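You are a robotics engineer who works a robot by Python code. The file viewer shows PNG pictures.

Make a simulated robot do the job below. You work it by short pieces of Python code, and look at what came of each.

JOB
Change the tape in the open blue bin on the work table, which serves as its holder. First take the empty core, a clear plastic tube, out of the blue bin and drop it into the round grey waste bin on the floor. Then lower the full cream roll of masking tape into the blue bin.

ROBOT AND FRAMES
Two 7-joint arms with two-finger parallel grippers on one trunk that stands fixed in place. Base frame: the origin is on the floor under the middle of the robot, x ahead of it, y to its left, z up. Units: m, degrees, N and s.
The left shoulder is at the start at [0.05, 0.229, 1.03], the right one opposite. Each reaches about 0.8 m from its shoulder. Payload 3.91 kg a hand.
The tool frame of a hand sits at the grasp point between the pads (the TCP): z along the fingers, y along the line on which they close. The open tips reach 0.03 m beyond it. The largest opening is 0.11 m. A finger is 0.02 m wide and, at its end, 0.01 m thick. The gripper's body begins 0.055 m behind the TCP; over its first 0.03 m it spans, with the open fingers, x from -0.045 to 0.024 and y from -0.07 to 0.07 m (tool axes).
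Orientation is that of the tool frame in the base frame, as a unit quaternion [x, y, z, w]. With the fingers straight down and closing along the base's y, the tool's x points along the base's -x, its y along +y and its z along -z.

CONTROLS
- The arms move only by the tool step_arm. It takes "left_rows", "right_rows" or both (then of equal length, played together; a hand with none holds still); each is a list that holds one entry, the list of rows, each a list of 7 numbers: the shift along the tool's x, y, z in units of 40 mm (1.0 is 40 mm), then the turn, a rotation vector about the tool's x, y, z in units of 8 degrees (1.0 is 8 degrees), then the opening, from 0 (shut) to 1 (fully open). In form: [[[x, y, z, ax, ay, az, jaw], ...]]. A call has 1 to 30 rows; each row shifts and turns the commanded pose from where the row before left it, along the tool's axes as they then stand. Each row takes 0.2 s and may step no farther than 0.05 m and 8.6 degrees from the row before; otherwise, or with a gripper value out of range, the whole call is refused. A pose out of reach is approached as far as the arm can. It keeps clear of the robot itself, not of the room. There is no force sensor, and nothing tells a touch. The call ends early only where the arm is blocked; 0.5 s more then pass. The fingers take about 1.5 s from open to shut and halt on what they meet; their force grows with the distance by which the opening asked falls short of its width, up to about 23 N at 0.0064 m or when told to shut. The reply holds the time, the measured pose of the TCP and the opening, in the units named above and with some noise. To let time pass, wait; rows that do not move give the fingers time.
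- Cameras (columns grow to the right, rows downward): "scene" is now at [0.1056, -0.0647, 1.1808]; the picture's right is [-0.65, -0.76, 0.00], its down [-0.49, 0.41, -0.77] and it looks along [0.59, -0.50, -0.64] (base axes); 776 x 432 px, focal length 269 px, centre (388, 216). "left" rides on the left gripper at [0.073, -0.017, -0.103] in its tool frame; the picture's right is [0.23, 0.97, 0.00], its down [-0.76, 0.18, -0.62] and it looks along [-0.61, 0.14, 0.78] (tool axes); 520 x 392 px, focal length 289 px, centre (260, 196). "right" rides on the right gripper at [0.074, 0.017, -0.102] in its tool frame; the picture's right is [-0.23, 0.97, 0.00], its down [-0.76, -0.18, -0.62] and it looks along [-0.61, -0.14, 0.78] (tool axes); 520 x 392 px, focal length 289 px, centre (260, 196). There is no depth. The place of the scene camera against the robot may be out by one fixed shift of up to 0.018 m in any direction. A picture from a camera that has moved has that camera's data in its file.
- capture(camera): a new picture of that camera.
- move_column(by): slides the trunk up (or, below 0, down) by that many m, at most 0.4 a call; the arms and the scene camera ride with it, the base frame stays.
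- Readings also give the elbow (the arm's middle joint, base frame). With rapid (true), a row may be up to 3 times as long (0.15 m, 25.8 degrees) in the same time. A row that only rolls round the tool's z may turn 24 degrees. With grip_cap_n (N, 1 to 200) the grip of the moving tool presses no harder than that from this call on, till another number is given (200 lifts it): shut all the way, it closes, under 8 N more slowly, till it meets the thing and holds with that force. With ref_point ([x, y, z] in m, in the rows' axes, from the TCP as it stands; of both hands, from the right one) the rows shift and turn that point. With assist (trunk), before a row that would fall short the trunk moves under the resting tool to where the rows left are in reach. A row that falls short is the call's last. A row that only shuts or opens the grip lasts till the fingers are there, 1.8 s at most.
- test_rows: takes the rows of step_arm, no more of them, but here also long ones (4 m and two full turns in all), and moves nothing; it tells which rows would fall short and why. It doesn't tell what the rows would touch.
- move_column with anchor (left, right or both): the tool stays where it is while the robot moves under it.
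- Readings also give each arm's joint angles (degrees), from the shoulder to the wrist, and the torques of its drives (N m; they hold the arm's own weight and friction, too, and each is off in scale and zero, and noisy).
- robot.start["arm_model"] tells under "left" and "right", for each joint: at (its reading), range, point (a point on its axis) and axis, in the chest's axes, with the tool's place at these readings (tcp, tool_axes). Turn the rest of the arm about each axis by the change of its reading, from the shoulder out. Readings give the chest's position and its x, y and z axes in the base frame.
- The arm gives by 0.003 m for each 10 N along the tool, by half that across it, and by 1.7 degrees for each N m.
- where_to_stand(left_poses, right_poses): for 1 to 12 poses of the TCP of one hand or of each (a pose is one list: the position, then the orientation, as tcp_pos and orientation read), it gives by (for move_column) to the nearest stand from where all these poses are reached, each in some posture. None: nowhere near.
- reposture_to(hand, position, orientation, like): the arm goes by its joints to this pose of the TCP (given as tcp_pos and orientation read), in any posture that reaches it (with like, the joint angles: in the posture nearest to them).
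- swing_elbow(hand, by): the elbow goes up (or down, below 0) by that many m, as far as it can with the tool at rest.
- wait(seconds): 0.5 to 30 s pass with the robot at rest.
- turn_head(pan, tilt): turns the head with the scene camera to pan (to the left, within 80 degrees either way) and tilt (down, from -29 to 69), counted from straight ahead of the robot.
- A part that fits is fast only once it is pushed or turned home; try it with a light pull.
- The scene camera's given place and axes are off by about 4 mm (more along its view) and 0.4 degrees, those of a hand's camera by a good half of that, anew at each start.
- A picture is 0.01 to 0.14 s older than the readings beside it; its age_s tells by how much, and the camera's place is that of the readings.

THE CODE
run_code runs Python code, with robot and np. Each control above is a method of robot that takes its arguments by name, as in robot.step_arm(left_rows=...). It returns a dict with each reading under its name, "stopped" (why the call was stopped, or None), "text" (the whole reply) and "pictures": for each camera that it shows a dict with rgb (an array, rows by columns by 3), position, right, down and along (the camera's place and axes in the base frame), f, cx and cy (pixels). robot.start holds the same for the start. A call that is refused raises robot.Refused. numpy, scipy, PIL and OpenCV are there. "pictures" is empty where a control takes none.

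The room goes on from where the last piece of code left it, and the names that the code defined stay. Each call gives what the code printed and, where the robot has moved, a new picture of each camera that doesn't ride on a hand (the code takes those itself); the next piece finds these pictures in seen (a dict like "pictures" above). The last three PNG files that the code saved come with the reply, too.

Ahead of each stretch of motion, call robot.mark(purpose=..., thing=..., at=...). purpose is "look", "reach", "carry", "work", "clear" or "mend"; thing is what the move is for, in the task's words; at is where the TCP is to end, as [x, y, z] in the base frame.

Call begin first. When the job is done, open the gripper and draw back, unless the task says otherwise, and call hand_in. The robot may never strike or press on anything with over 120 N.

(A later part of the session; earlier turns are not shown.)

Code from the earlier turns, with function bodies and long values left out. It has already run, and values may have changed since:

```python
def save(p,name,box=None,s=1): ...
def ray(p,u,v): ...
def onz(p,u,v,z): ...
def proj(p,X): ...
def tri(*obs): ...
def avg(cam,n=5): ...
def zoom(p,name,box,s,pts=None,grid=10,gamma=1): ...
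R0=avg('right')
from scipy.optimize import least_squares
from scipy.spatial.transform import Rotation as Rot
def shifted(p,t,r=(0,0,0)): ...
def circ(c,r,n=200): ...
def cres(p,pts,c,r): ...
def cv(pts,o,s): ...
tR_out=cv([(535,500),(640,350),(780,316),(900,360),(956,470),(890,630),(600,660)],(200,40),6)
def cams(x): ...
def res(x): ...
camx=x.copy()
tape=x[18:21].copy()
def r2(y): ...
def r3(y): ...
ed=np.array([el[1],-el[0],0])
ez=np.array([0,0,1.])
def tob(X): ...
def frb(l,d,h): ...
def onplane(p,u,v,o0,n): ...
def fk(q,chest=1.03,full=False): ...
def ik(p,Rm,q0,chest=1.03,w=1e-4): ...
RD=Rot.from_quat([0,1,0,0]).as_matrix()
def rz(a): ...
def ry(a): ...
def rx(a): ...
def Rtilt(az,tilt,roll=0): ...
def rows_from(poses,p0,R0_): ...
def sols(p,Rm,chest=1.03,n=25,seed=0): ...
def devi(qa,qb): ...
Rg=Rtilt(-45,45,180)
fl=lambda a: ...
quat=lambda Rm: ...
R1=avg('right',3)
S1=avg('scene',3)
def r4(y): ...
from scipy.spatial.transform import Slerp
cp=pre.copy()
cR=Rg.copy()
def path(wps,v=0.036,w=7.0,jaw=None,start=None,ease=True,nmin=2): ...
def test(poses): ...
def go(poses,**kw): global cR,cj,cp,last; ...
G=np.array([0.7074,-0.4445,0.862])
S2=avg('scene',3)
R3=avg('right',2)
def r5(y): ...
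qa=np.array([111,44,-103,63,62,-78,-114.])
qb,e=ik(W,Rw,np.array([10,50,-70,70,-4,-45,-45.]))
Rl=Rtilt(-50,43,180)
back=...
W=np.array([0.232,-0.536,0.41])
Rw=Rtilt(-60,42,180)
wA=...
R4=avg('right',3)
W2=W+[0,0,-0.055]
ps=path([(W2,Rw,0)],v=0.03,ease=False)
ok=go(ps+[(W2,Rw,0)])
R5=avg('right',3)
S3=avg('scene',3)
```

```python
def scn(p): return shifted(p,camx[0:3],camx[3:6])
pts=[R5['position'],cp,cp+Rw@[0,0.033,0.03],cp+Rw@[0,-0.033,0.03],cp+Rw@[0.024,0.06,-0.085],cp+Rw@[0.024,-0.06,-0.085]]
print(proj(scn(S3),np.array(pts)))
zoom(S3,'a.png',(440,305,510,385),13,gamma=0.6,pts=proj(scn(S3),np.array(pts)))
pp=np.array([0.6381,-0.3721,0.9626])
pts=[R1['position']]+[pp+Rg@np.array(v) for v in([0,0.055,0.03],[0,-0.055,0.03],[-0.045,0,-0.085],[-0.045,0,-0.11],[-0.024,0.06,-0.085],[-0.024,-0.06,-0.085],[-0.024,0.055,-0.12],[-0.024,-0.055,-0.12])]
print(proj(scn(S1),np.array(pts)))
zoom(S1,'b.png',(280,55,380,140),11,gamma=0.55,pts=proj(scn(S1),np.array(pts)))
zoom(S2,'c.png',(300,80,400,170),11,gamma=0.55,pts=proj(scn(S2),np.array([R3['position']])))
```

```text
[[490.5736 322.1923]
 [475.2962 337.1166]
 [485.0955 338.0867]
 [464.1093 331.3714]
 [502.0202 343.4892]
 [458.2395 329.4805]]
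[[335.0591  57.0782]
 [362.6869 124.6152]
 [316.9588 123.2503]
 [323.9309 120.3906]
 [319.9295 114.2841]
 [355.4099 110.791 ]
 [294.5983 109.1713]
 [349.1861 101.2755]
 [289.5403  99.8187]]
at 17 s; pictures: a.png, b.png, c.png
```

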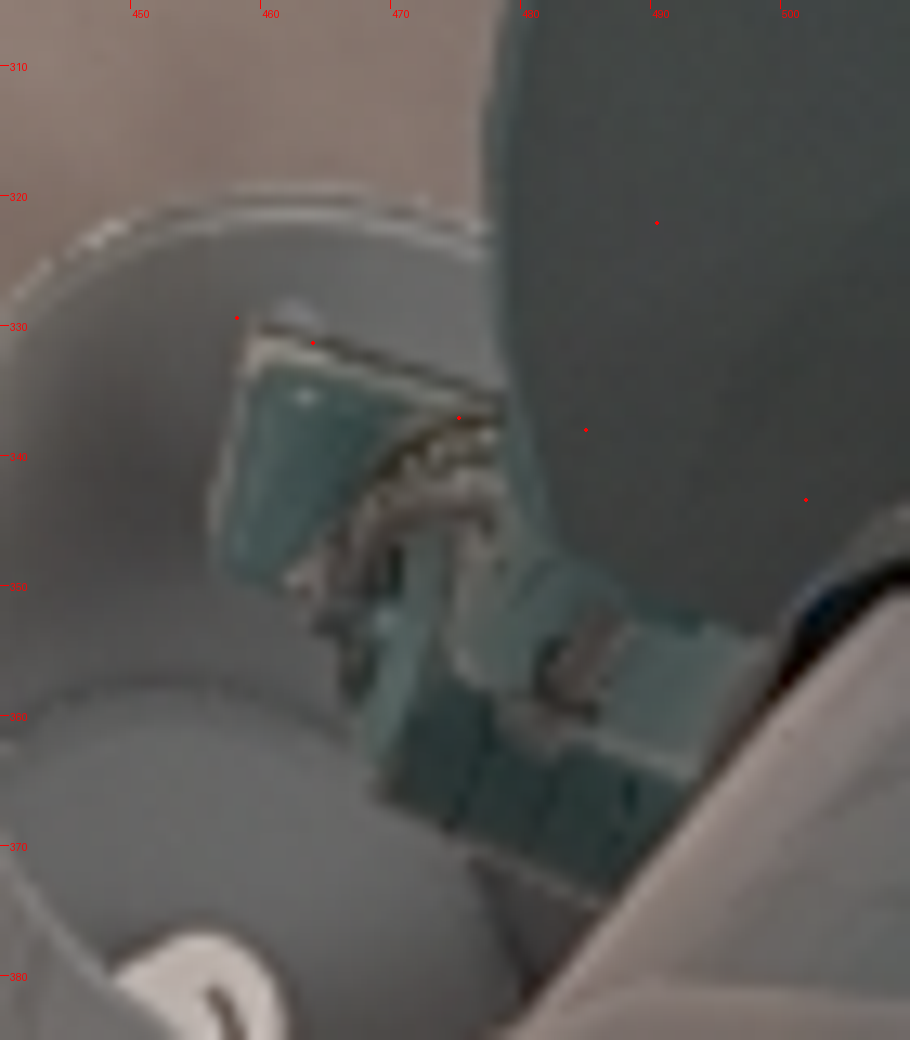

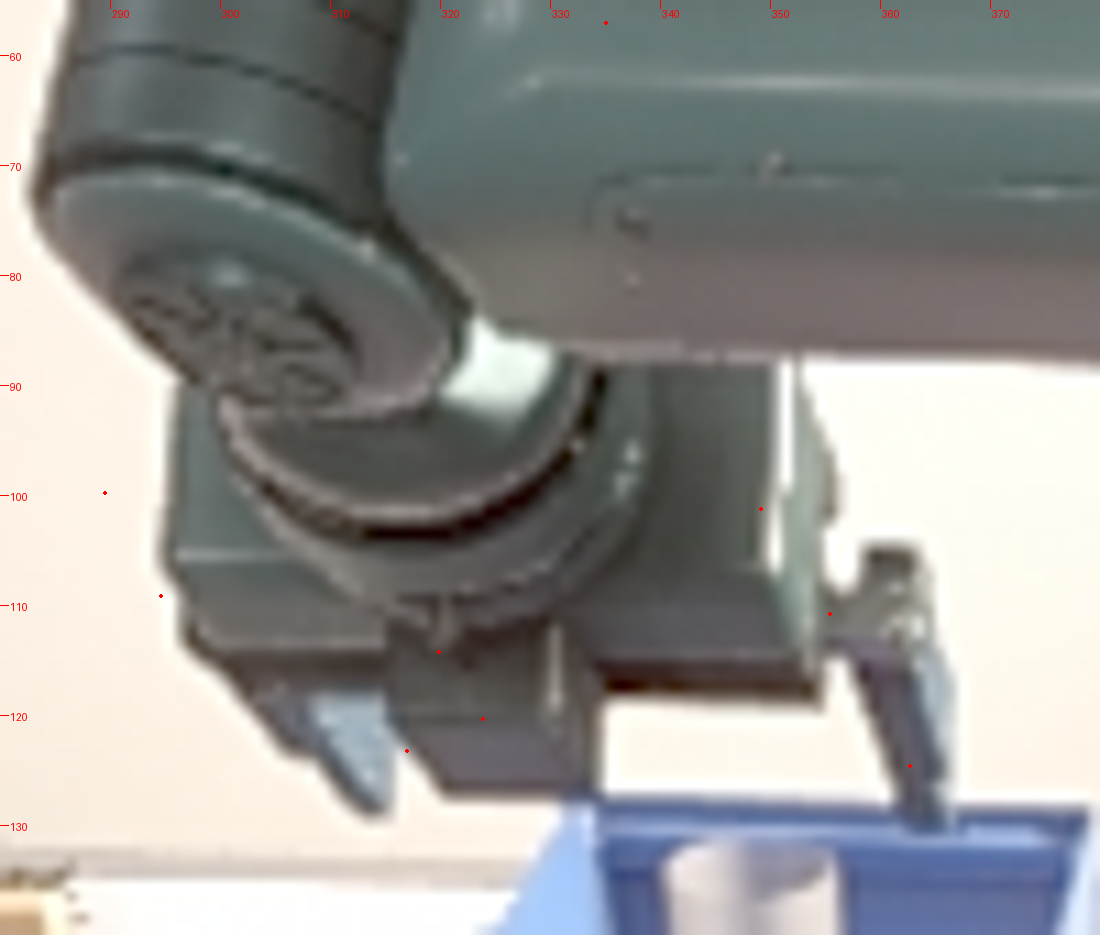

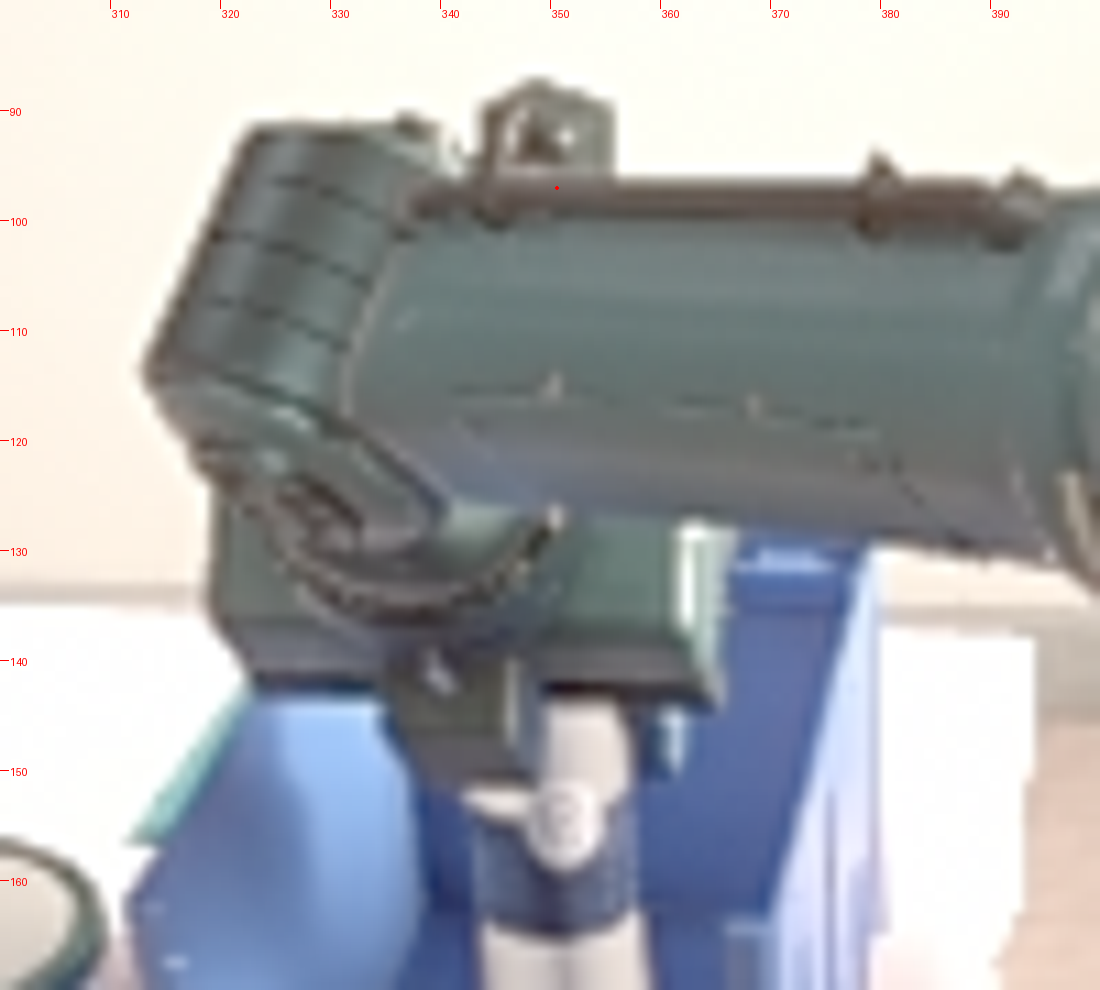

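```python
def RT(az,tilt,lean=8): return rz(az)@ry(-tilt)@rx(lean)@RD@rz(90)
AZ=-5;fw=rz(AZ)[:,0]
Rp=RT(AZ,0)
def pickpos(c): return np.r_[c[:2],0]-0.0485*fw+[0,0,0.748]-0.02*Rp[:,2]
Tp=pickpos(tape);print(Tp,Rp)
sl=Slerp([0,1],Rot.from_matrix([Rw,Rp]))
print('turn',np.degrees((Rot.from_matrix(Rw).inv()*Rot.from_matrix(Rp)).as_rotvec()))
def mid(az,tilt,roll,lean): return rz(az)@ry(-tilt)@rx(lean)@RD@rz(roll)
wB=[(np.array([0.29,-0.58,0.56]),mid(-58,34,215,0),.5),(np.array([0.38,-0.56,0.80]),mid(-48,18,290,2),.42),(np.array([0.435,-0.39,0.875]),mid(-25,6,380,6),.42),(Tp+[0,0,0.075],Rp,.42)]
def placepos(tilt,h=0.0): 
    Rm=RT(-45,tilt);return frb(-0.0025,0.048,0.004+0.015+h)-0.02*Rm[:,2],Rm
for tilt in(5,7,9):
    pp,Rm=placepos(tilt,0.002)
    test(wB+[(Tp,Rp,.4),(Tp+[0.02,-0.02,0.16],RT(-15,3),0),(pp+[0,0,0.15],Rm,0),(pp,Rm,0)])
q=np.array(last['right_joint angles'])
ps=path(wB,v=0.042,w=8.2);print(len(ps))
for a,b,_ in ps[::2]+[ps[-1]]:
    q,e=ik(a,b,q);pts=fk(q,1.03,True)[2];print(a,tob(a),q,e,pts[3])
```

```text
[ 0.432  -0.2696  0.7678] [[ 0.0863  0.9962  0.0121]
 [ 0.9865 -0.0872  0.1386]
 [ 0.1392  0.     -0.9903]]
turn [  61.6839  -13.4549 -132.2815]
8 every row is in reach
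8 every row is in reach
8 every row is in reach
31
[ 0.238  -0.5427  0.3779] [-0.4032 -0.1486 -0.3551] [  27.    45.3 -118.7   53.3   -3.6  -42.9   -5.2] 0.0 [ 0.146  -0.437   0.8203]
[ 0.2595 -0.5648  0.458 ] [-0.4036 -0.1177 -0.275 ] [  36.7   63.  -115.4   75.7   -0.5  -43.6   -6.6] 0.0 [ 0.1368 -0.497   0.8991]
[ 0.2809 -0.5784  0.5312] [-0.3981 -0.093  -0.2018] [  46.8   76.4 -114.2   89.2    8.4  -41.3  -10.5] 0.0 [ 0.1104 -0.526   0.962 ]
[ 0.3023 -0.5796  0.5975] [-0.3837 -0.077  -0.1355] [  54.1   86.2 -108.5   98.4   25.   -42.3  -18.7] 0.0 [ 0.0782 -0.537   1.0017]
[ 0.3247 -0.577   0.6635] [-0.3661 -0.0631 -0.0695] [  60.8   92.9 -101.   103.8   44.1  -48.3  -24.9] 0.0 [ 0.0515 -0.5395  1.0247]
[ 0.3467 -0.5724  0.7243] [-0.3472 -0.0508 -0.0087] [ 67.1  96.  -93.9 105.5  58.9 -56.8 -24.6] 0.0 [ 0.0379 -0.5393  1.0336]
[ 0.3668 -0.5659  0.7737] [-0.3285 -0.0412  0.0407] [ 72.3  96.3 -88.2 104.5  69.1 -64.6 -18.4] 0.0 [ 0.0367 -0.5393  1.0348]
[ 0.3836 -0.5574  0.8059] [-0.3105 -0.0353  0.0729] [ 74.4  94.7 -83.3 102.2  75.5 -70.3  -7.7] 0.0 [ 0.0452 -0.5395  1.0337]
[ 0.4003 -0.5321  0.8307] [-0.2809 -0.0415  0.0977] [ 77.5  90.4 -80.2 100.9  78.9 -78.9   8.3] 0.0 [ 0.0679 -0.5391  1.0295]
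[ 0.4162 -0.4909  0.852 ] [-0.2405 -0.0594  0.119 ] [ 80.2  85.4 -77.9 101.5  82.2 -85.7  27.5] 0.0 [ 0.0944 -0.5364  1.0265]
[ 0.4286 -0.4432  0.8675] [-0.198  -0.0844  0.1345] [ 82.   80.7 -76.4 103.   85.6 -89.4  48.4] 0.0 [ 0.1193 -0.5317  1.025 ]
[ 0.4348 -0.3984  0.8747] [-0.162  -0.1118  0.1417] [ 82.6  77.3 -75.5 105.5  88.6 -89.6  69.3] 0.0 [ 0.137  -0.5271  1.0237]
[ 0.435  -0.3608  0.8734] [-0.1354 -0.1383  0.1404] [ 82.8  73.4 -75.6 107.3  89.9 -90.9  90.3] 0.0 [ 0.1569 -0.5205  1.0215]
[ 0.4345 -0.324   0.8662] [-0.1097 -0.1646  0.1332] [ 82.7  69.  -76.6 108.2  91.2 -91.3 111. ] 0.0 [ 0.1788 -0.5114  1.0181]
[ 0.4332 -0.2877  0.8524] [-0.0849 -0.1913  0.1194] [ 81.4  64.9 -77.5 108.9  92.  -89.9 131.1] 0.0 [ 0.1981 -0.5014  1.0119]
[ 0.432  -0.2696  0.8428] [-0.073  -0.2049  0.1098] [ 80.4  63.  -78.  109.3  92.1 -88.4 140.9] 0.0 [ 0.2066 -0.4963  1.0077]
[ 0.432  -0.2696  0.8428] [-0.073  -0.2049  0.1098] [ 80.4  63.  -78.  109.3  92.1 -88.4 140.9] 0.0 [ 0.2066 -0.4963  1.0077]
at 17 s; pictures: scene
```

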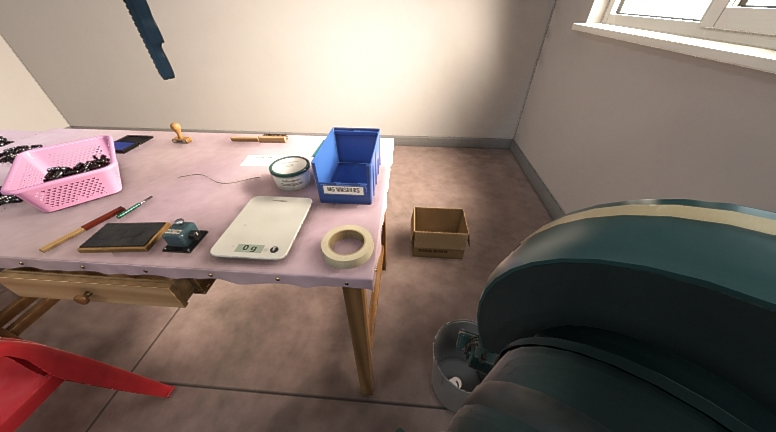

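```python
ps=path(wB,v=0.045,w=8.35)
if len(ps)>30: ps=path(wB,v=0.047,w=8.6)
print(len(ps))
if len(ps)<=30: test(ps)
sub=ps[1::2]+[ps[-1]]
pp,Rm=placepos(7,0.002)
rr=robot.test_rows(right_rows=[rows_from(sub+[(Tp,Rp,.4),(Tp+[0.02,-0.02,0.16],RT(-15,3),0),(pp+[0,0,0.15],Rm,0),(pp,Rm,0)],cp,cR)])['text'];print(rr)
if 'every row' in rr:
    robot.mark(purpose='reach',thing='full cream roll of masking tape',at=fl(Tp))
    ok=go(ps)
    R6=avg('right',3);S4=avg('scene',3);L2=avg('left',3)
    zoom(R6,'r.png',(0,0,520,392),2.2,grid=50,pts=proj(R6,np.r_[circ(tape,0.0403,40),circ(tape,0.0568,40)]))
    zoom(L2,'l.png',(0,0,260,196),4,grid=20)
```

```text
30
30 every row is in reach
every row is in reach
t 23.1 pos [ 0.4317 -0.2685  0.8434] err [-0.0003  0.0011  0.0006] [-0.1 -0.1 -0. ] w 0.0463 q [84.8, 63.5, -83.1, 109.7, 93.4, -86.5, 141.1] chest 1.027 stopped None
at 23 s; pictures: scene, r.png, l.png
```

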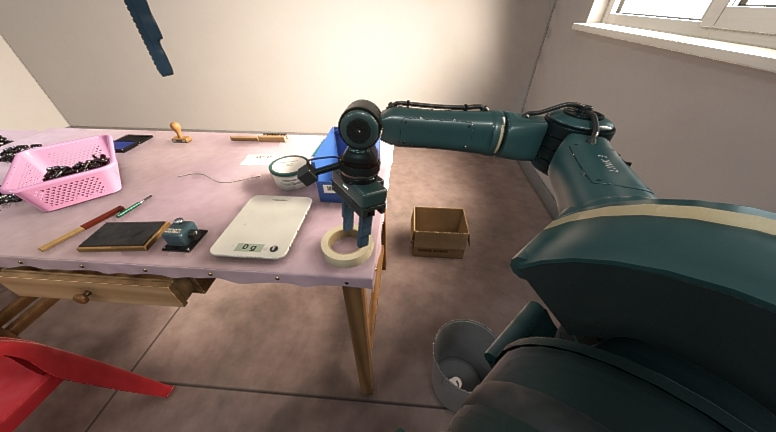

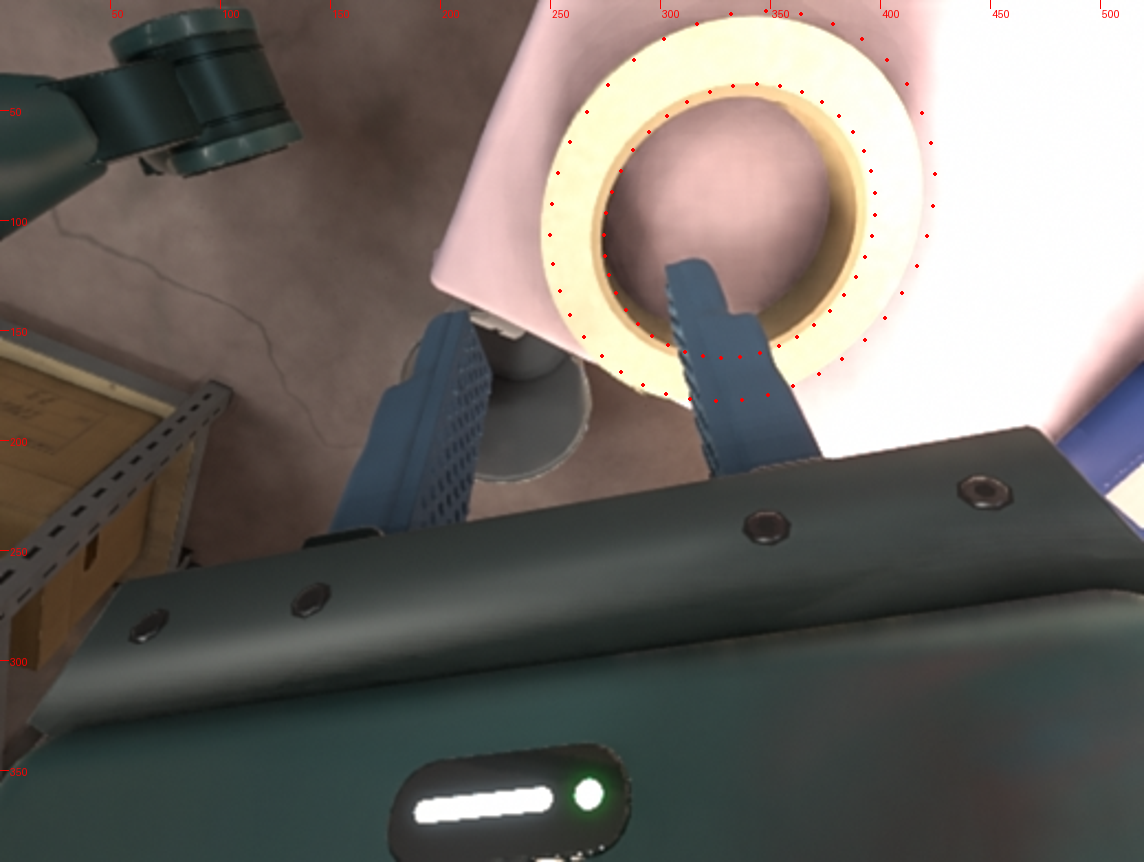

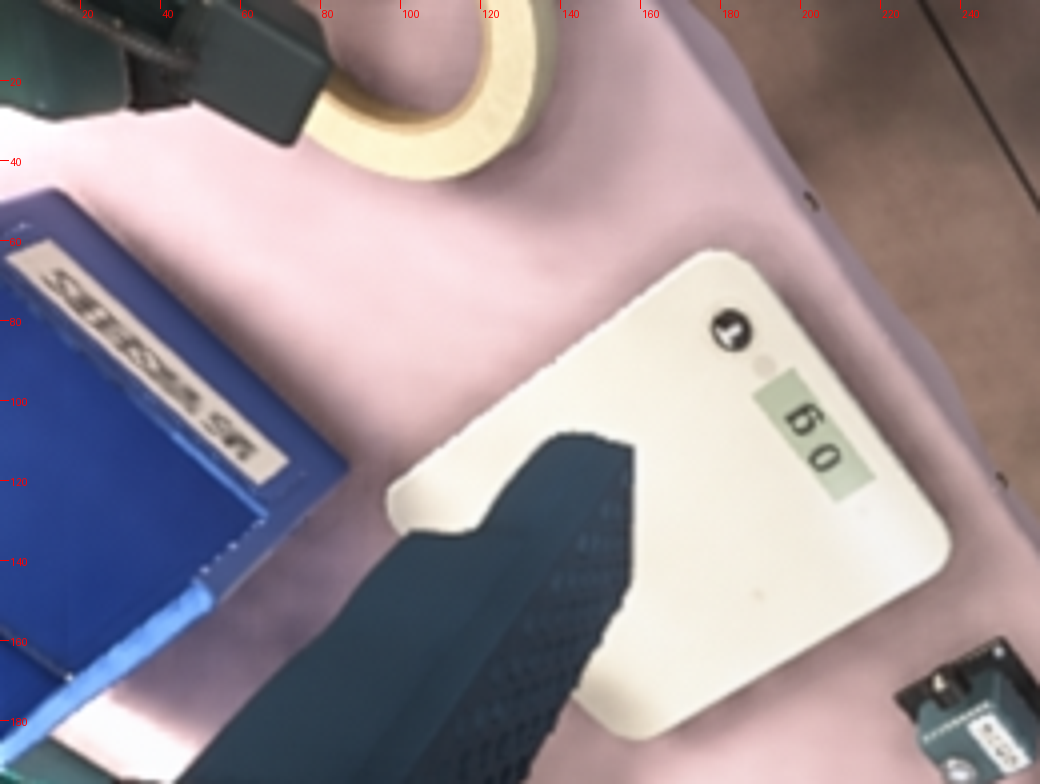

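```python
from scipy.ndimage import map_coordinates
def edges(p,c,r,chan,angs,sign,w=0.005):
    a=np.asarray(p['rgb'],float)@np.array(chan);out=[]
    for t in np.radians(angs):
        rr=np.linspace(r-w,r+w,81);X=np.stack([c[0]+rr*np.cos(t),c[1]+rr*np.sin(t),np.full(81,c[2])],1);uv=proj(p,X)
        v=map_coordinates(a,[uv[:,1]-.5,uv[:,0]-.5],order=3,mode='nearest');g=sign*np.gradient(v);out.append(uv[np.argmax(g)])
    return np.array(out)
c0=tape+[-0.003,0,0]
eo=edges(R6,c0,0.0568,[0,1,-1.],list(range(20,230,15))+[-20,0],-1,0.004)
y=least_squares(lambda y:cres(R6,eo,np.r_[y[:2],0.756],y[2]),[*c0[:2],0.0568],loss='soft_l1');print(y.x,y.fun.round(1))
for z in(0.750,0.753,0.756,0.759,0.762):
    y=least_squares(lambda y:cres(R6,eo,np.r_[y[:2],z],y[2]),[*c0[:2],0.0568],loss='soft_l1')
    y0=least_squares(lambda y:cres(R0,tR_out,np.r_[y[:2],z],y[2]),[*c0[:2],0.0568]);print(z,y.x,y0.x)
zoom(R6,'r.png',(235,0,435,195),5.5,grid=20,pts=eo,gamma=2)
zoom(S4,'a.png',(290,140,400,280),8,gamma=0.7,pts=proj(scn(S4),np.array([R6['position']])))
```

```text
[ 0.4776 -0.2711  0.0569] [ 0.  -0.2 -0.4  0.  -0.2  0.2  0.4  0.5 -0.1 -0.1 -0.3 -0.3 -0.4  0.5  0.2  0.2]
0.75 [ 0.4783 -0.2729  0.0586] [ 0.4828 -0.2716  0.0585]
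0.753 [ 0.478  -0.272   0.0577] [ 0.4812 -0.272   0.0581]
0.756 [ 0.4776 -0.2711  0.0569] [ 0.4797 -0.2724  0.0577]
0.759 [ 0.4772 -0.2702  0.056 ] [ 0.4782 -0.2727  0.0573]
0.762 [ 0.4768 -0.2693  0.0551] [ 0.4766 -0.2731  0.0569]
at 23 s; pictures: r.png, a.png
```

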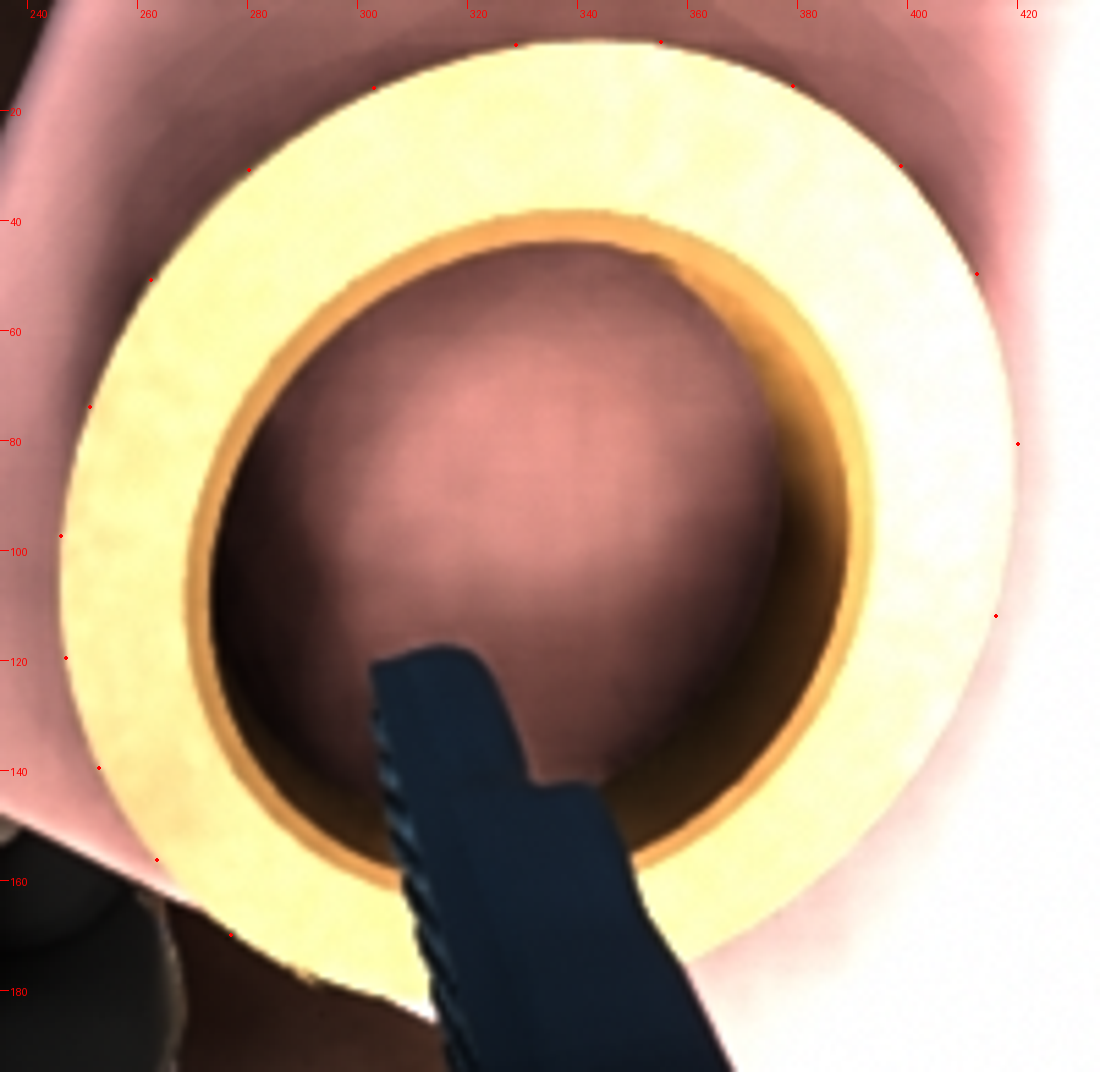

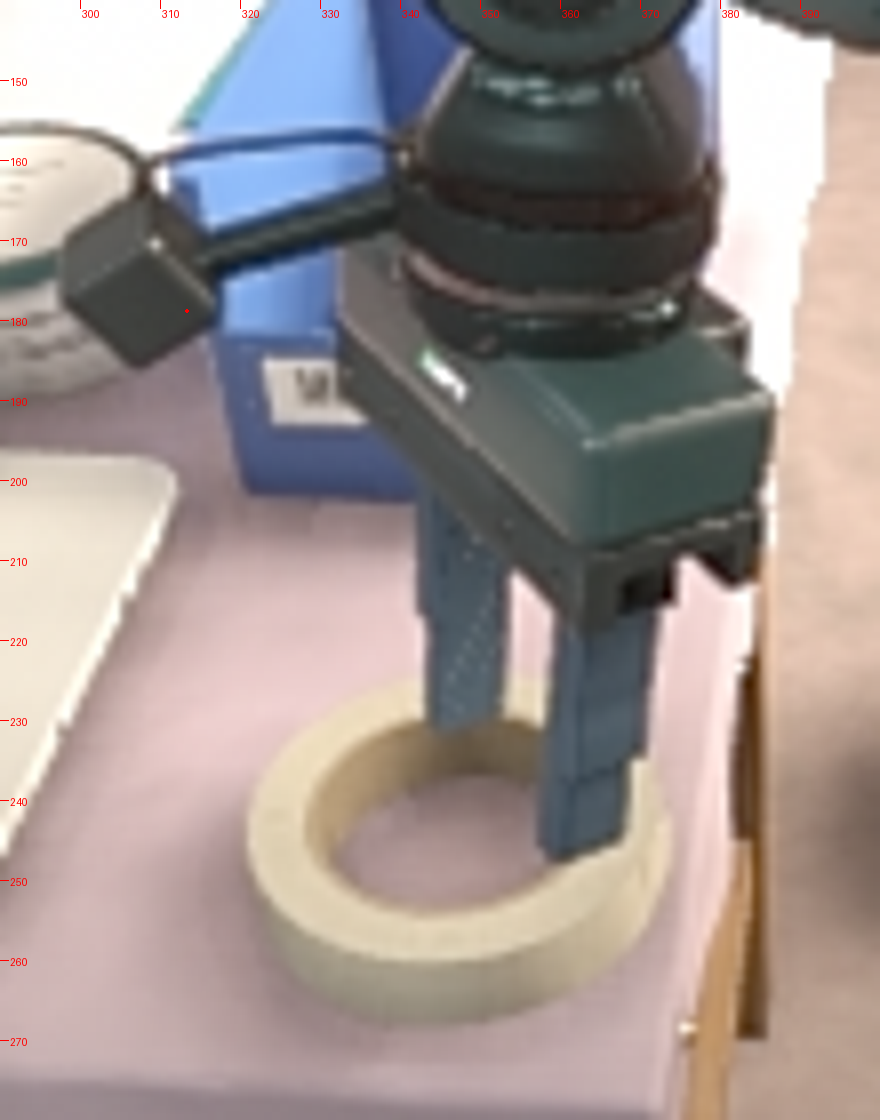

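```python
tape=np.array([0.4776,-0.2710,0.757])
Tp=np.r_[tape[:2],0]-0.0472*fw+[0,0,0.749]-0.02*Rp[:,2];print(Tp)
robot.mark(purpose='reach',thing='full cream roll of masking tape',at=fl(Tp))
ps=path([(Tp+[0,0,0.03],Rp,0.38),(Tp,Rp,0.36)],v=0.02)
ok=go(ps)
R7=avg('right',2)
if ok:
    go([(cp,cR,0.0)],grip_cap_n=25)
R8=avg('right',3);S5=avg('scene',3)
zoom(R8,'r.png',(0,0,520,392),2.2,grid=50,pts=proj(R8,np.r_[circ(tape,0.038,40),circ(tape,0.0568,40)]))
zoom(S5,'a.png',(290,160,400,290),8,gamma=0.7)
```

```text
[ 0.4303 -0.2697  0.7688]
t 24.7 pos [ 0.429  -0.2697  0.7725] err [-0.0013 -0.      0.0037] [ 0.  -0.  -0.1] w 0.0397 q [76.5, 62.8, -86.1, 108.4, 86.8, -78.1, 140.1] chest 1.0272 stopped None
t 25.5 pos [ 0.4289 -0.2696  0.7725] err [-0.0014  0.0001  0.0037] [-0.1 -0.  -0. ] w 0.0188 q [76.6, 62.8, -86.1, 108.4, 86.8, -78.2, 140.1] chest 1.0271 stopped None
at 26 s; pictures: scene, r.png, a.png
```

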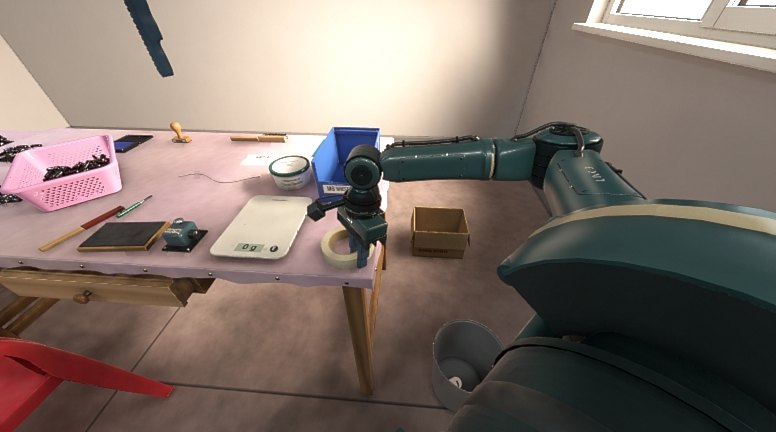

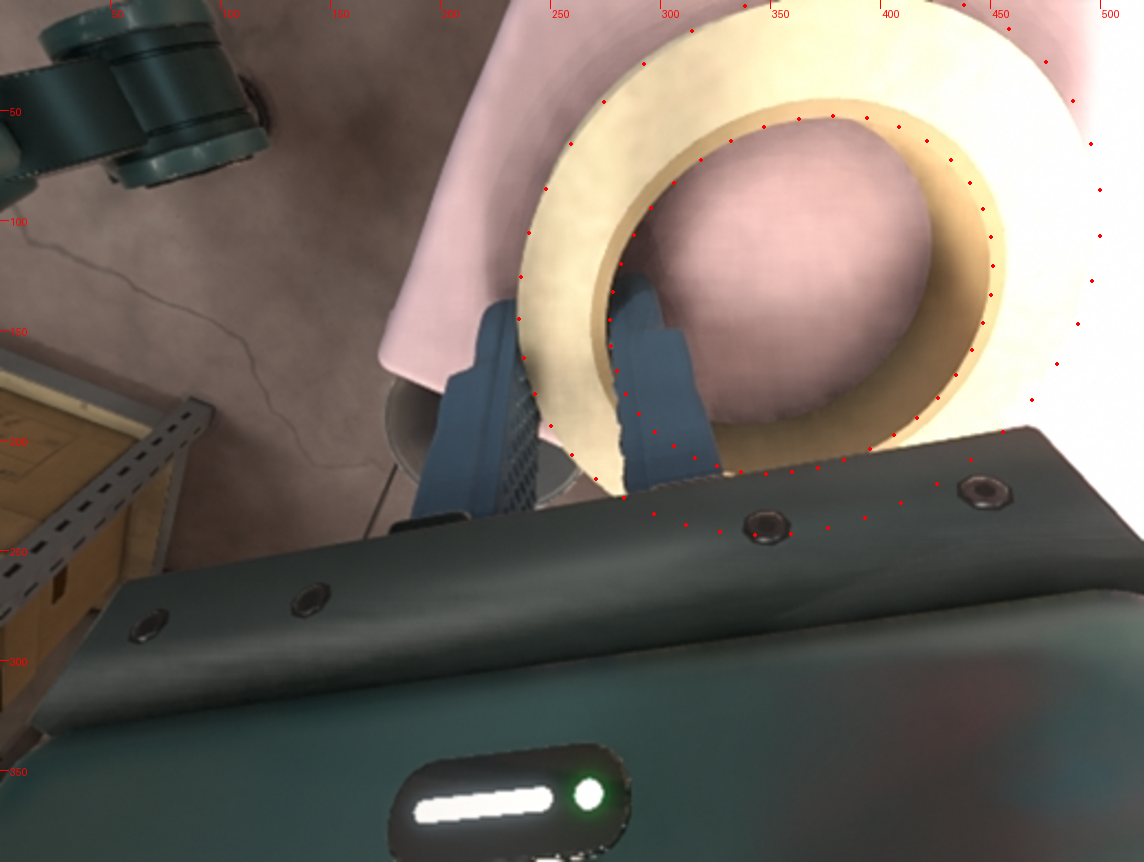

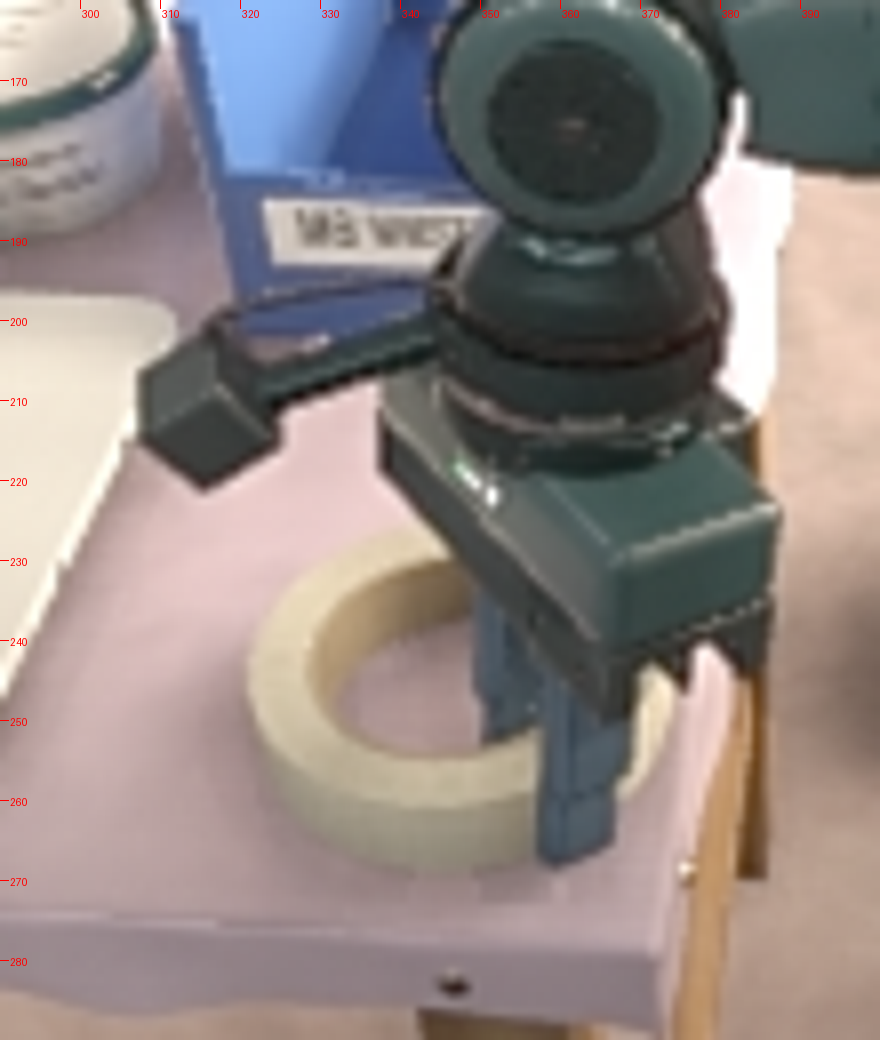

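```python
print(last['right_joint torques'])
mp=np.array(last['right_tcp_pos']);mR=Rot.from_quat(last['right_orientation']).as_matrix()
rc_tool=mR.T@(tape-mp);rn_tool=mR.T@ez;print(rc_tool,rn_tool)
Rq=RT(-45,6)
def tcp_for(l,d,h,Rm): return frb(l,d,h)-Rm@rc_tool   # roll top centre at (l,d,h)
A=tcp_for(-0.0025,0.095,0.182,Rq);B=tcp_for(-0.0025,0.095,0.035,Rq);print(A,B,tob(A),tob(B))
wC=[(Tp+[0.002,-0.001,0.04],Rp,0),(Tp+[0.025,-0.012,0.115],RT(-12,1),0),(np.array([0.55,-0.335,0.935]),RT(-30,4),0),(A,Rq,0)]
ps=path(wC,v=0.03,w=5);test(ps+[(B,Rq,0)])
robot.mark(purpose='carry',thing='full cream roll of masking tape',at=fl(B))
ok=go(ps)
R9=avg('right',3);S6=avg('scene',3);L3=avg('left',3)
def roll_pts(p0,Rm,dz=0):
    c=p0+Rm@rc_tool;n=Rm@rn_tool;u=np.cross(n,[1,0,0]);u/=np.linalg.norm(u);v=np.cross(n,u);a=np.linspace(0,2*np.pi,40,endpoint=False)
    return np.concatenate([c-dz*n+r*(np.outer(np.cos(a),u)+np.outer(np.sin(a),v)) for r in(0.038,0.0568)])
mp=np.array(last['right_tcp_pos']);mR=Rot.from_quat(last['right_orientation']).as_matrix()
def binpts():
    o=[]
    for l in(0.072,-0.077): o+=[frb(l,d,0.124) for d in np.linspace(-0.002,0.225,20)]
    for l in(0.066,-0.070): o+=[frb(l,d,0.004) for d in np.linspace(0,0.222,20)]
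    return np.array(o)
zoom(R9,'r.png',(0,0,520,392),2.2,grid=50,pts=proj(R9,np.r_[roll_pts(mp,mR),binpts()]))
zoom(S6,'a.png',(280,40,420,215),6,gamma=0.7,pts=proj(scn(S6),roll_pts(mp,mR)[40:]))
zoom(L3,'l.png',(0,0,200,240),4,grid=20)
```

```text
[8.55, 1.34, 3.78, -0.4, -0.21, 0.3, -0.08]
[0.0007 0.0486 0.0158] [ 0.137   0.001  -0.9906]
[ 0.6564 -0.399   0.9254] [ 0.6564 -0.399   0.7784] [-0.0055  0.045   0.1924] [-0.0055  0.045   0.0454]
16 every row is in reach
t 29.0 pos [ 0.6559 -0.3995  0.9242] err [-0.0005 -0.0005 -0.0012] [ 0.1  0.2 -0.1] w 0.0181 q [95.7, 28.1, -79.4, 23.4, 82.1, -90.3, 129.7] chest 1.0331 stopped None
at 29 s; pictures: scene, r.png, a.png, l.png
```

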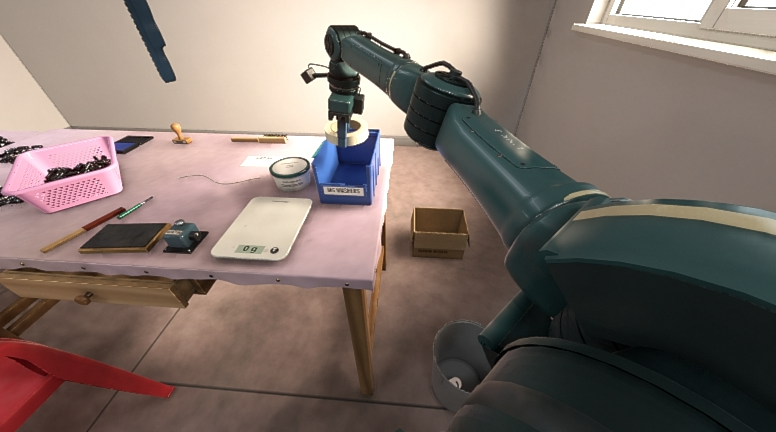

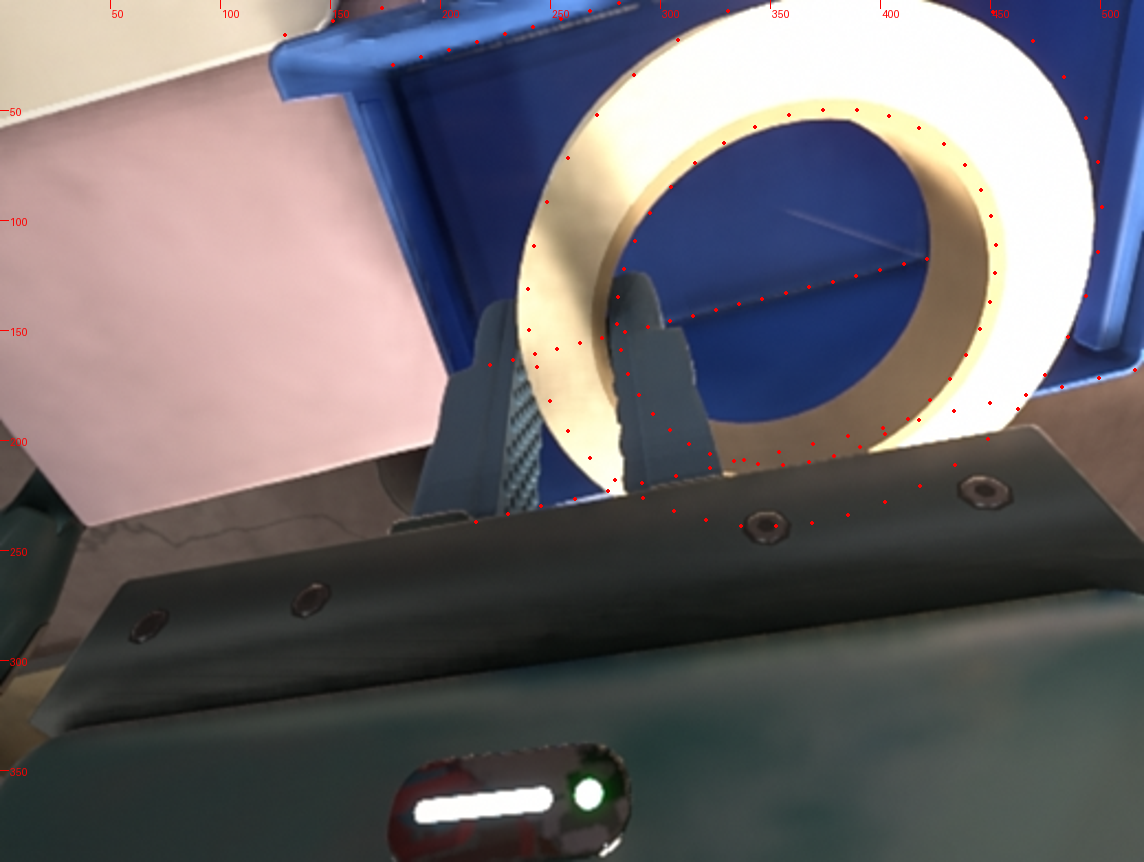

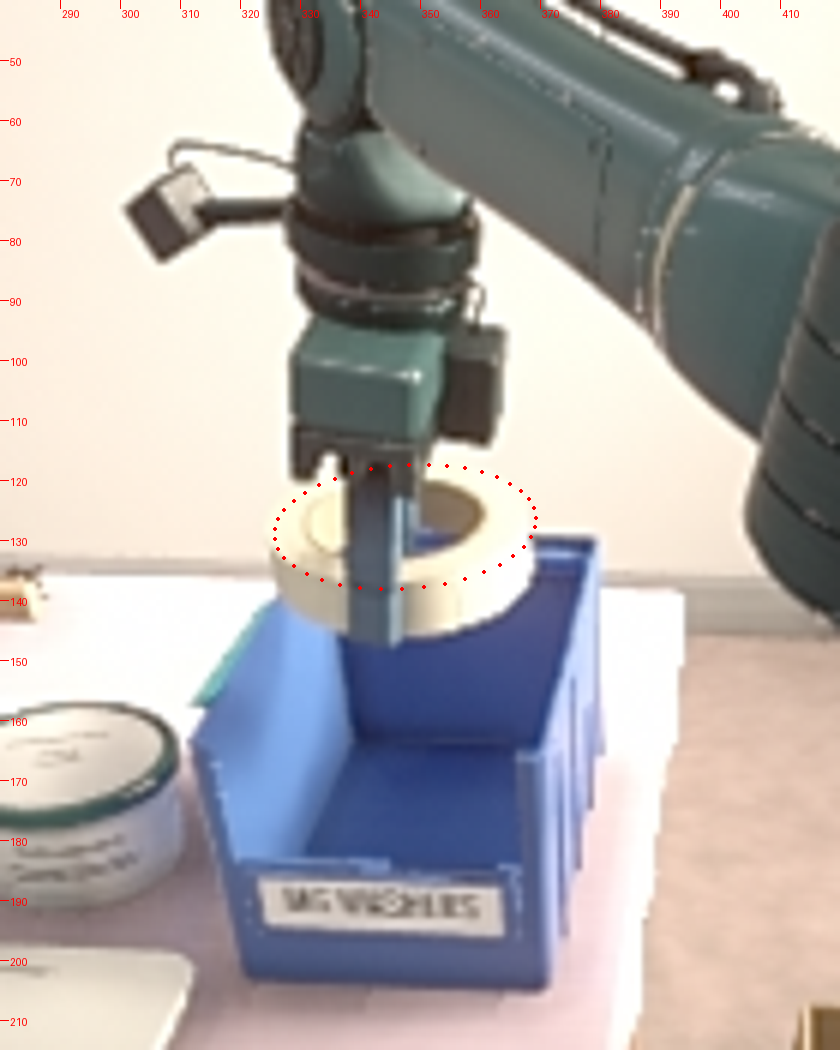

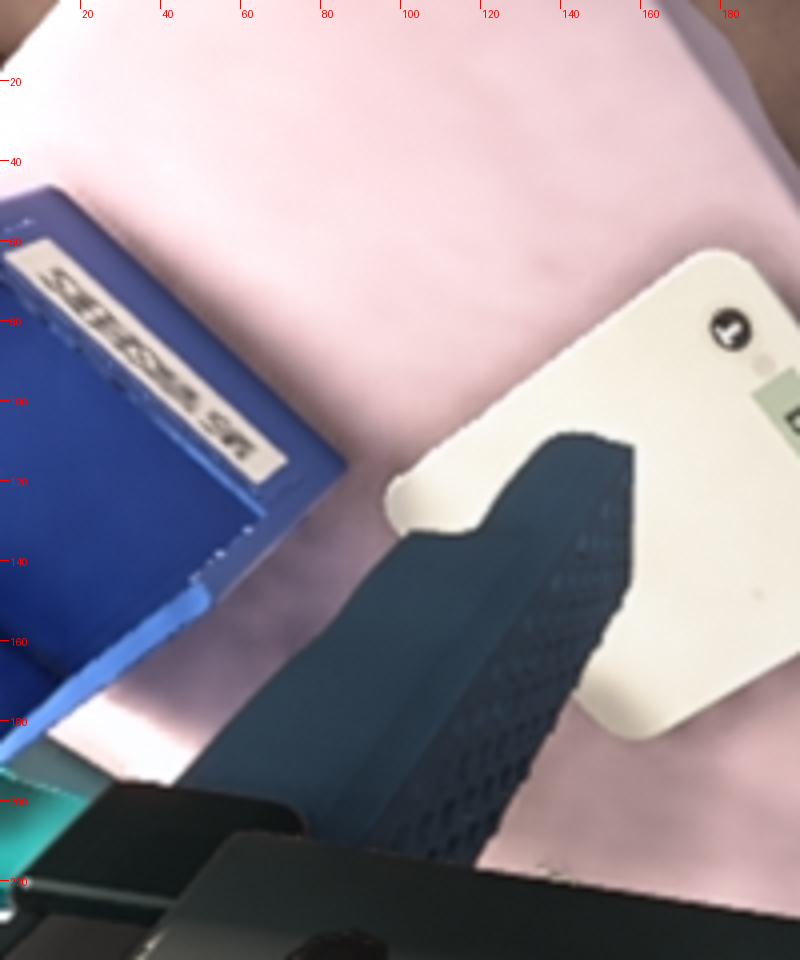

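```python
B=tcp_for(-0.002,0.096,0.0355,Rq)
ps=path([(B+[0,0,0.02],Rq,0)],v=0.022,ease=False)+[(B+[0,0,0.010],Rq,0),(B+[0,0,0.004],Rq,0),(B,Rq,0)]
test(ps)
robot.mark(purpose='carry',thing='full cream roll of masking tape',at=fl(B))
ok=go(ps);print(last['right_joint torques'])
R10=avg('right',3);S7=avg('scene',3);L4=avg('left',3)
mp=np.array(last['right_tcp_pos']);mR=Rot.from_quat(last['right_orientation']).as_matrix()
print(tob(mp+mR@rc_tool))
zoom(R10,'r.png',(0,0,520,392),2.2,grid=50)
zoom(S7,'a.png',(280,80,420,215),7,gamma=0.7)
zoom(L4,'l.png',(0,20,130,200),6,grid=20)
```

```text
9 every row is in reach
t 31.0 pos [ 0.6581 -0.4     0.779 ] err [ 0.0007 -0.0007  0.0001] [-0.1  0.  -0.1] w 0.0181 q [80.5, 27.9, -75.7, 23.2, 80.2, -76.6, 128.9] chest 1.0331 stopped None
[18.38, 1.51, 2.61, 0.92, -0.05, 0.36, -0.04]
[-0.0021  0.097   0.0356]
at 31 s; pictures: scene, r.png, a.png, l.png
```

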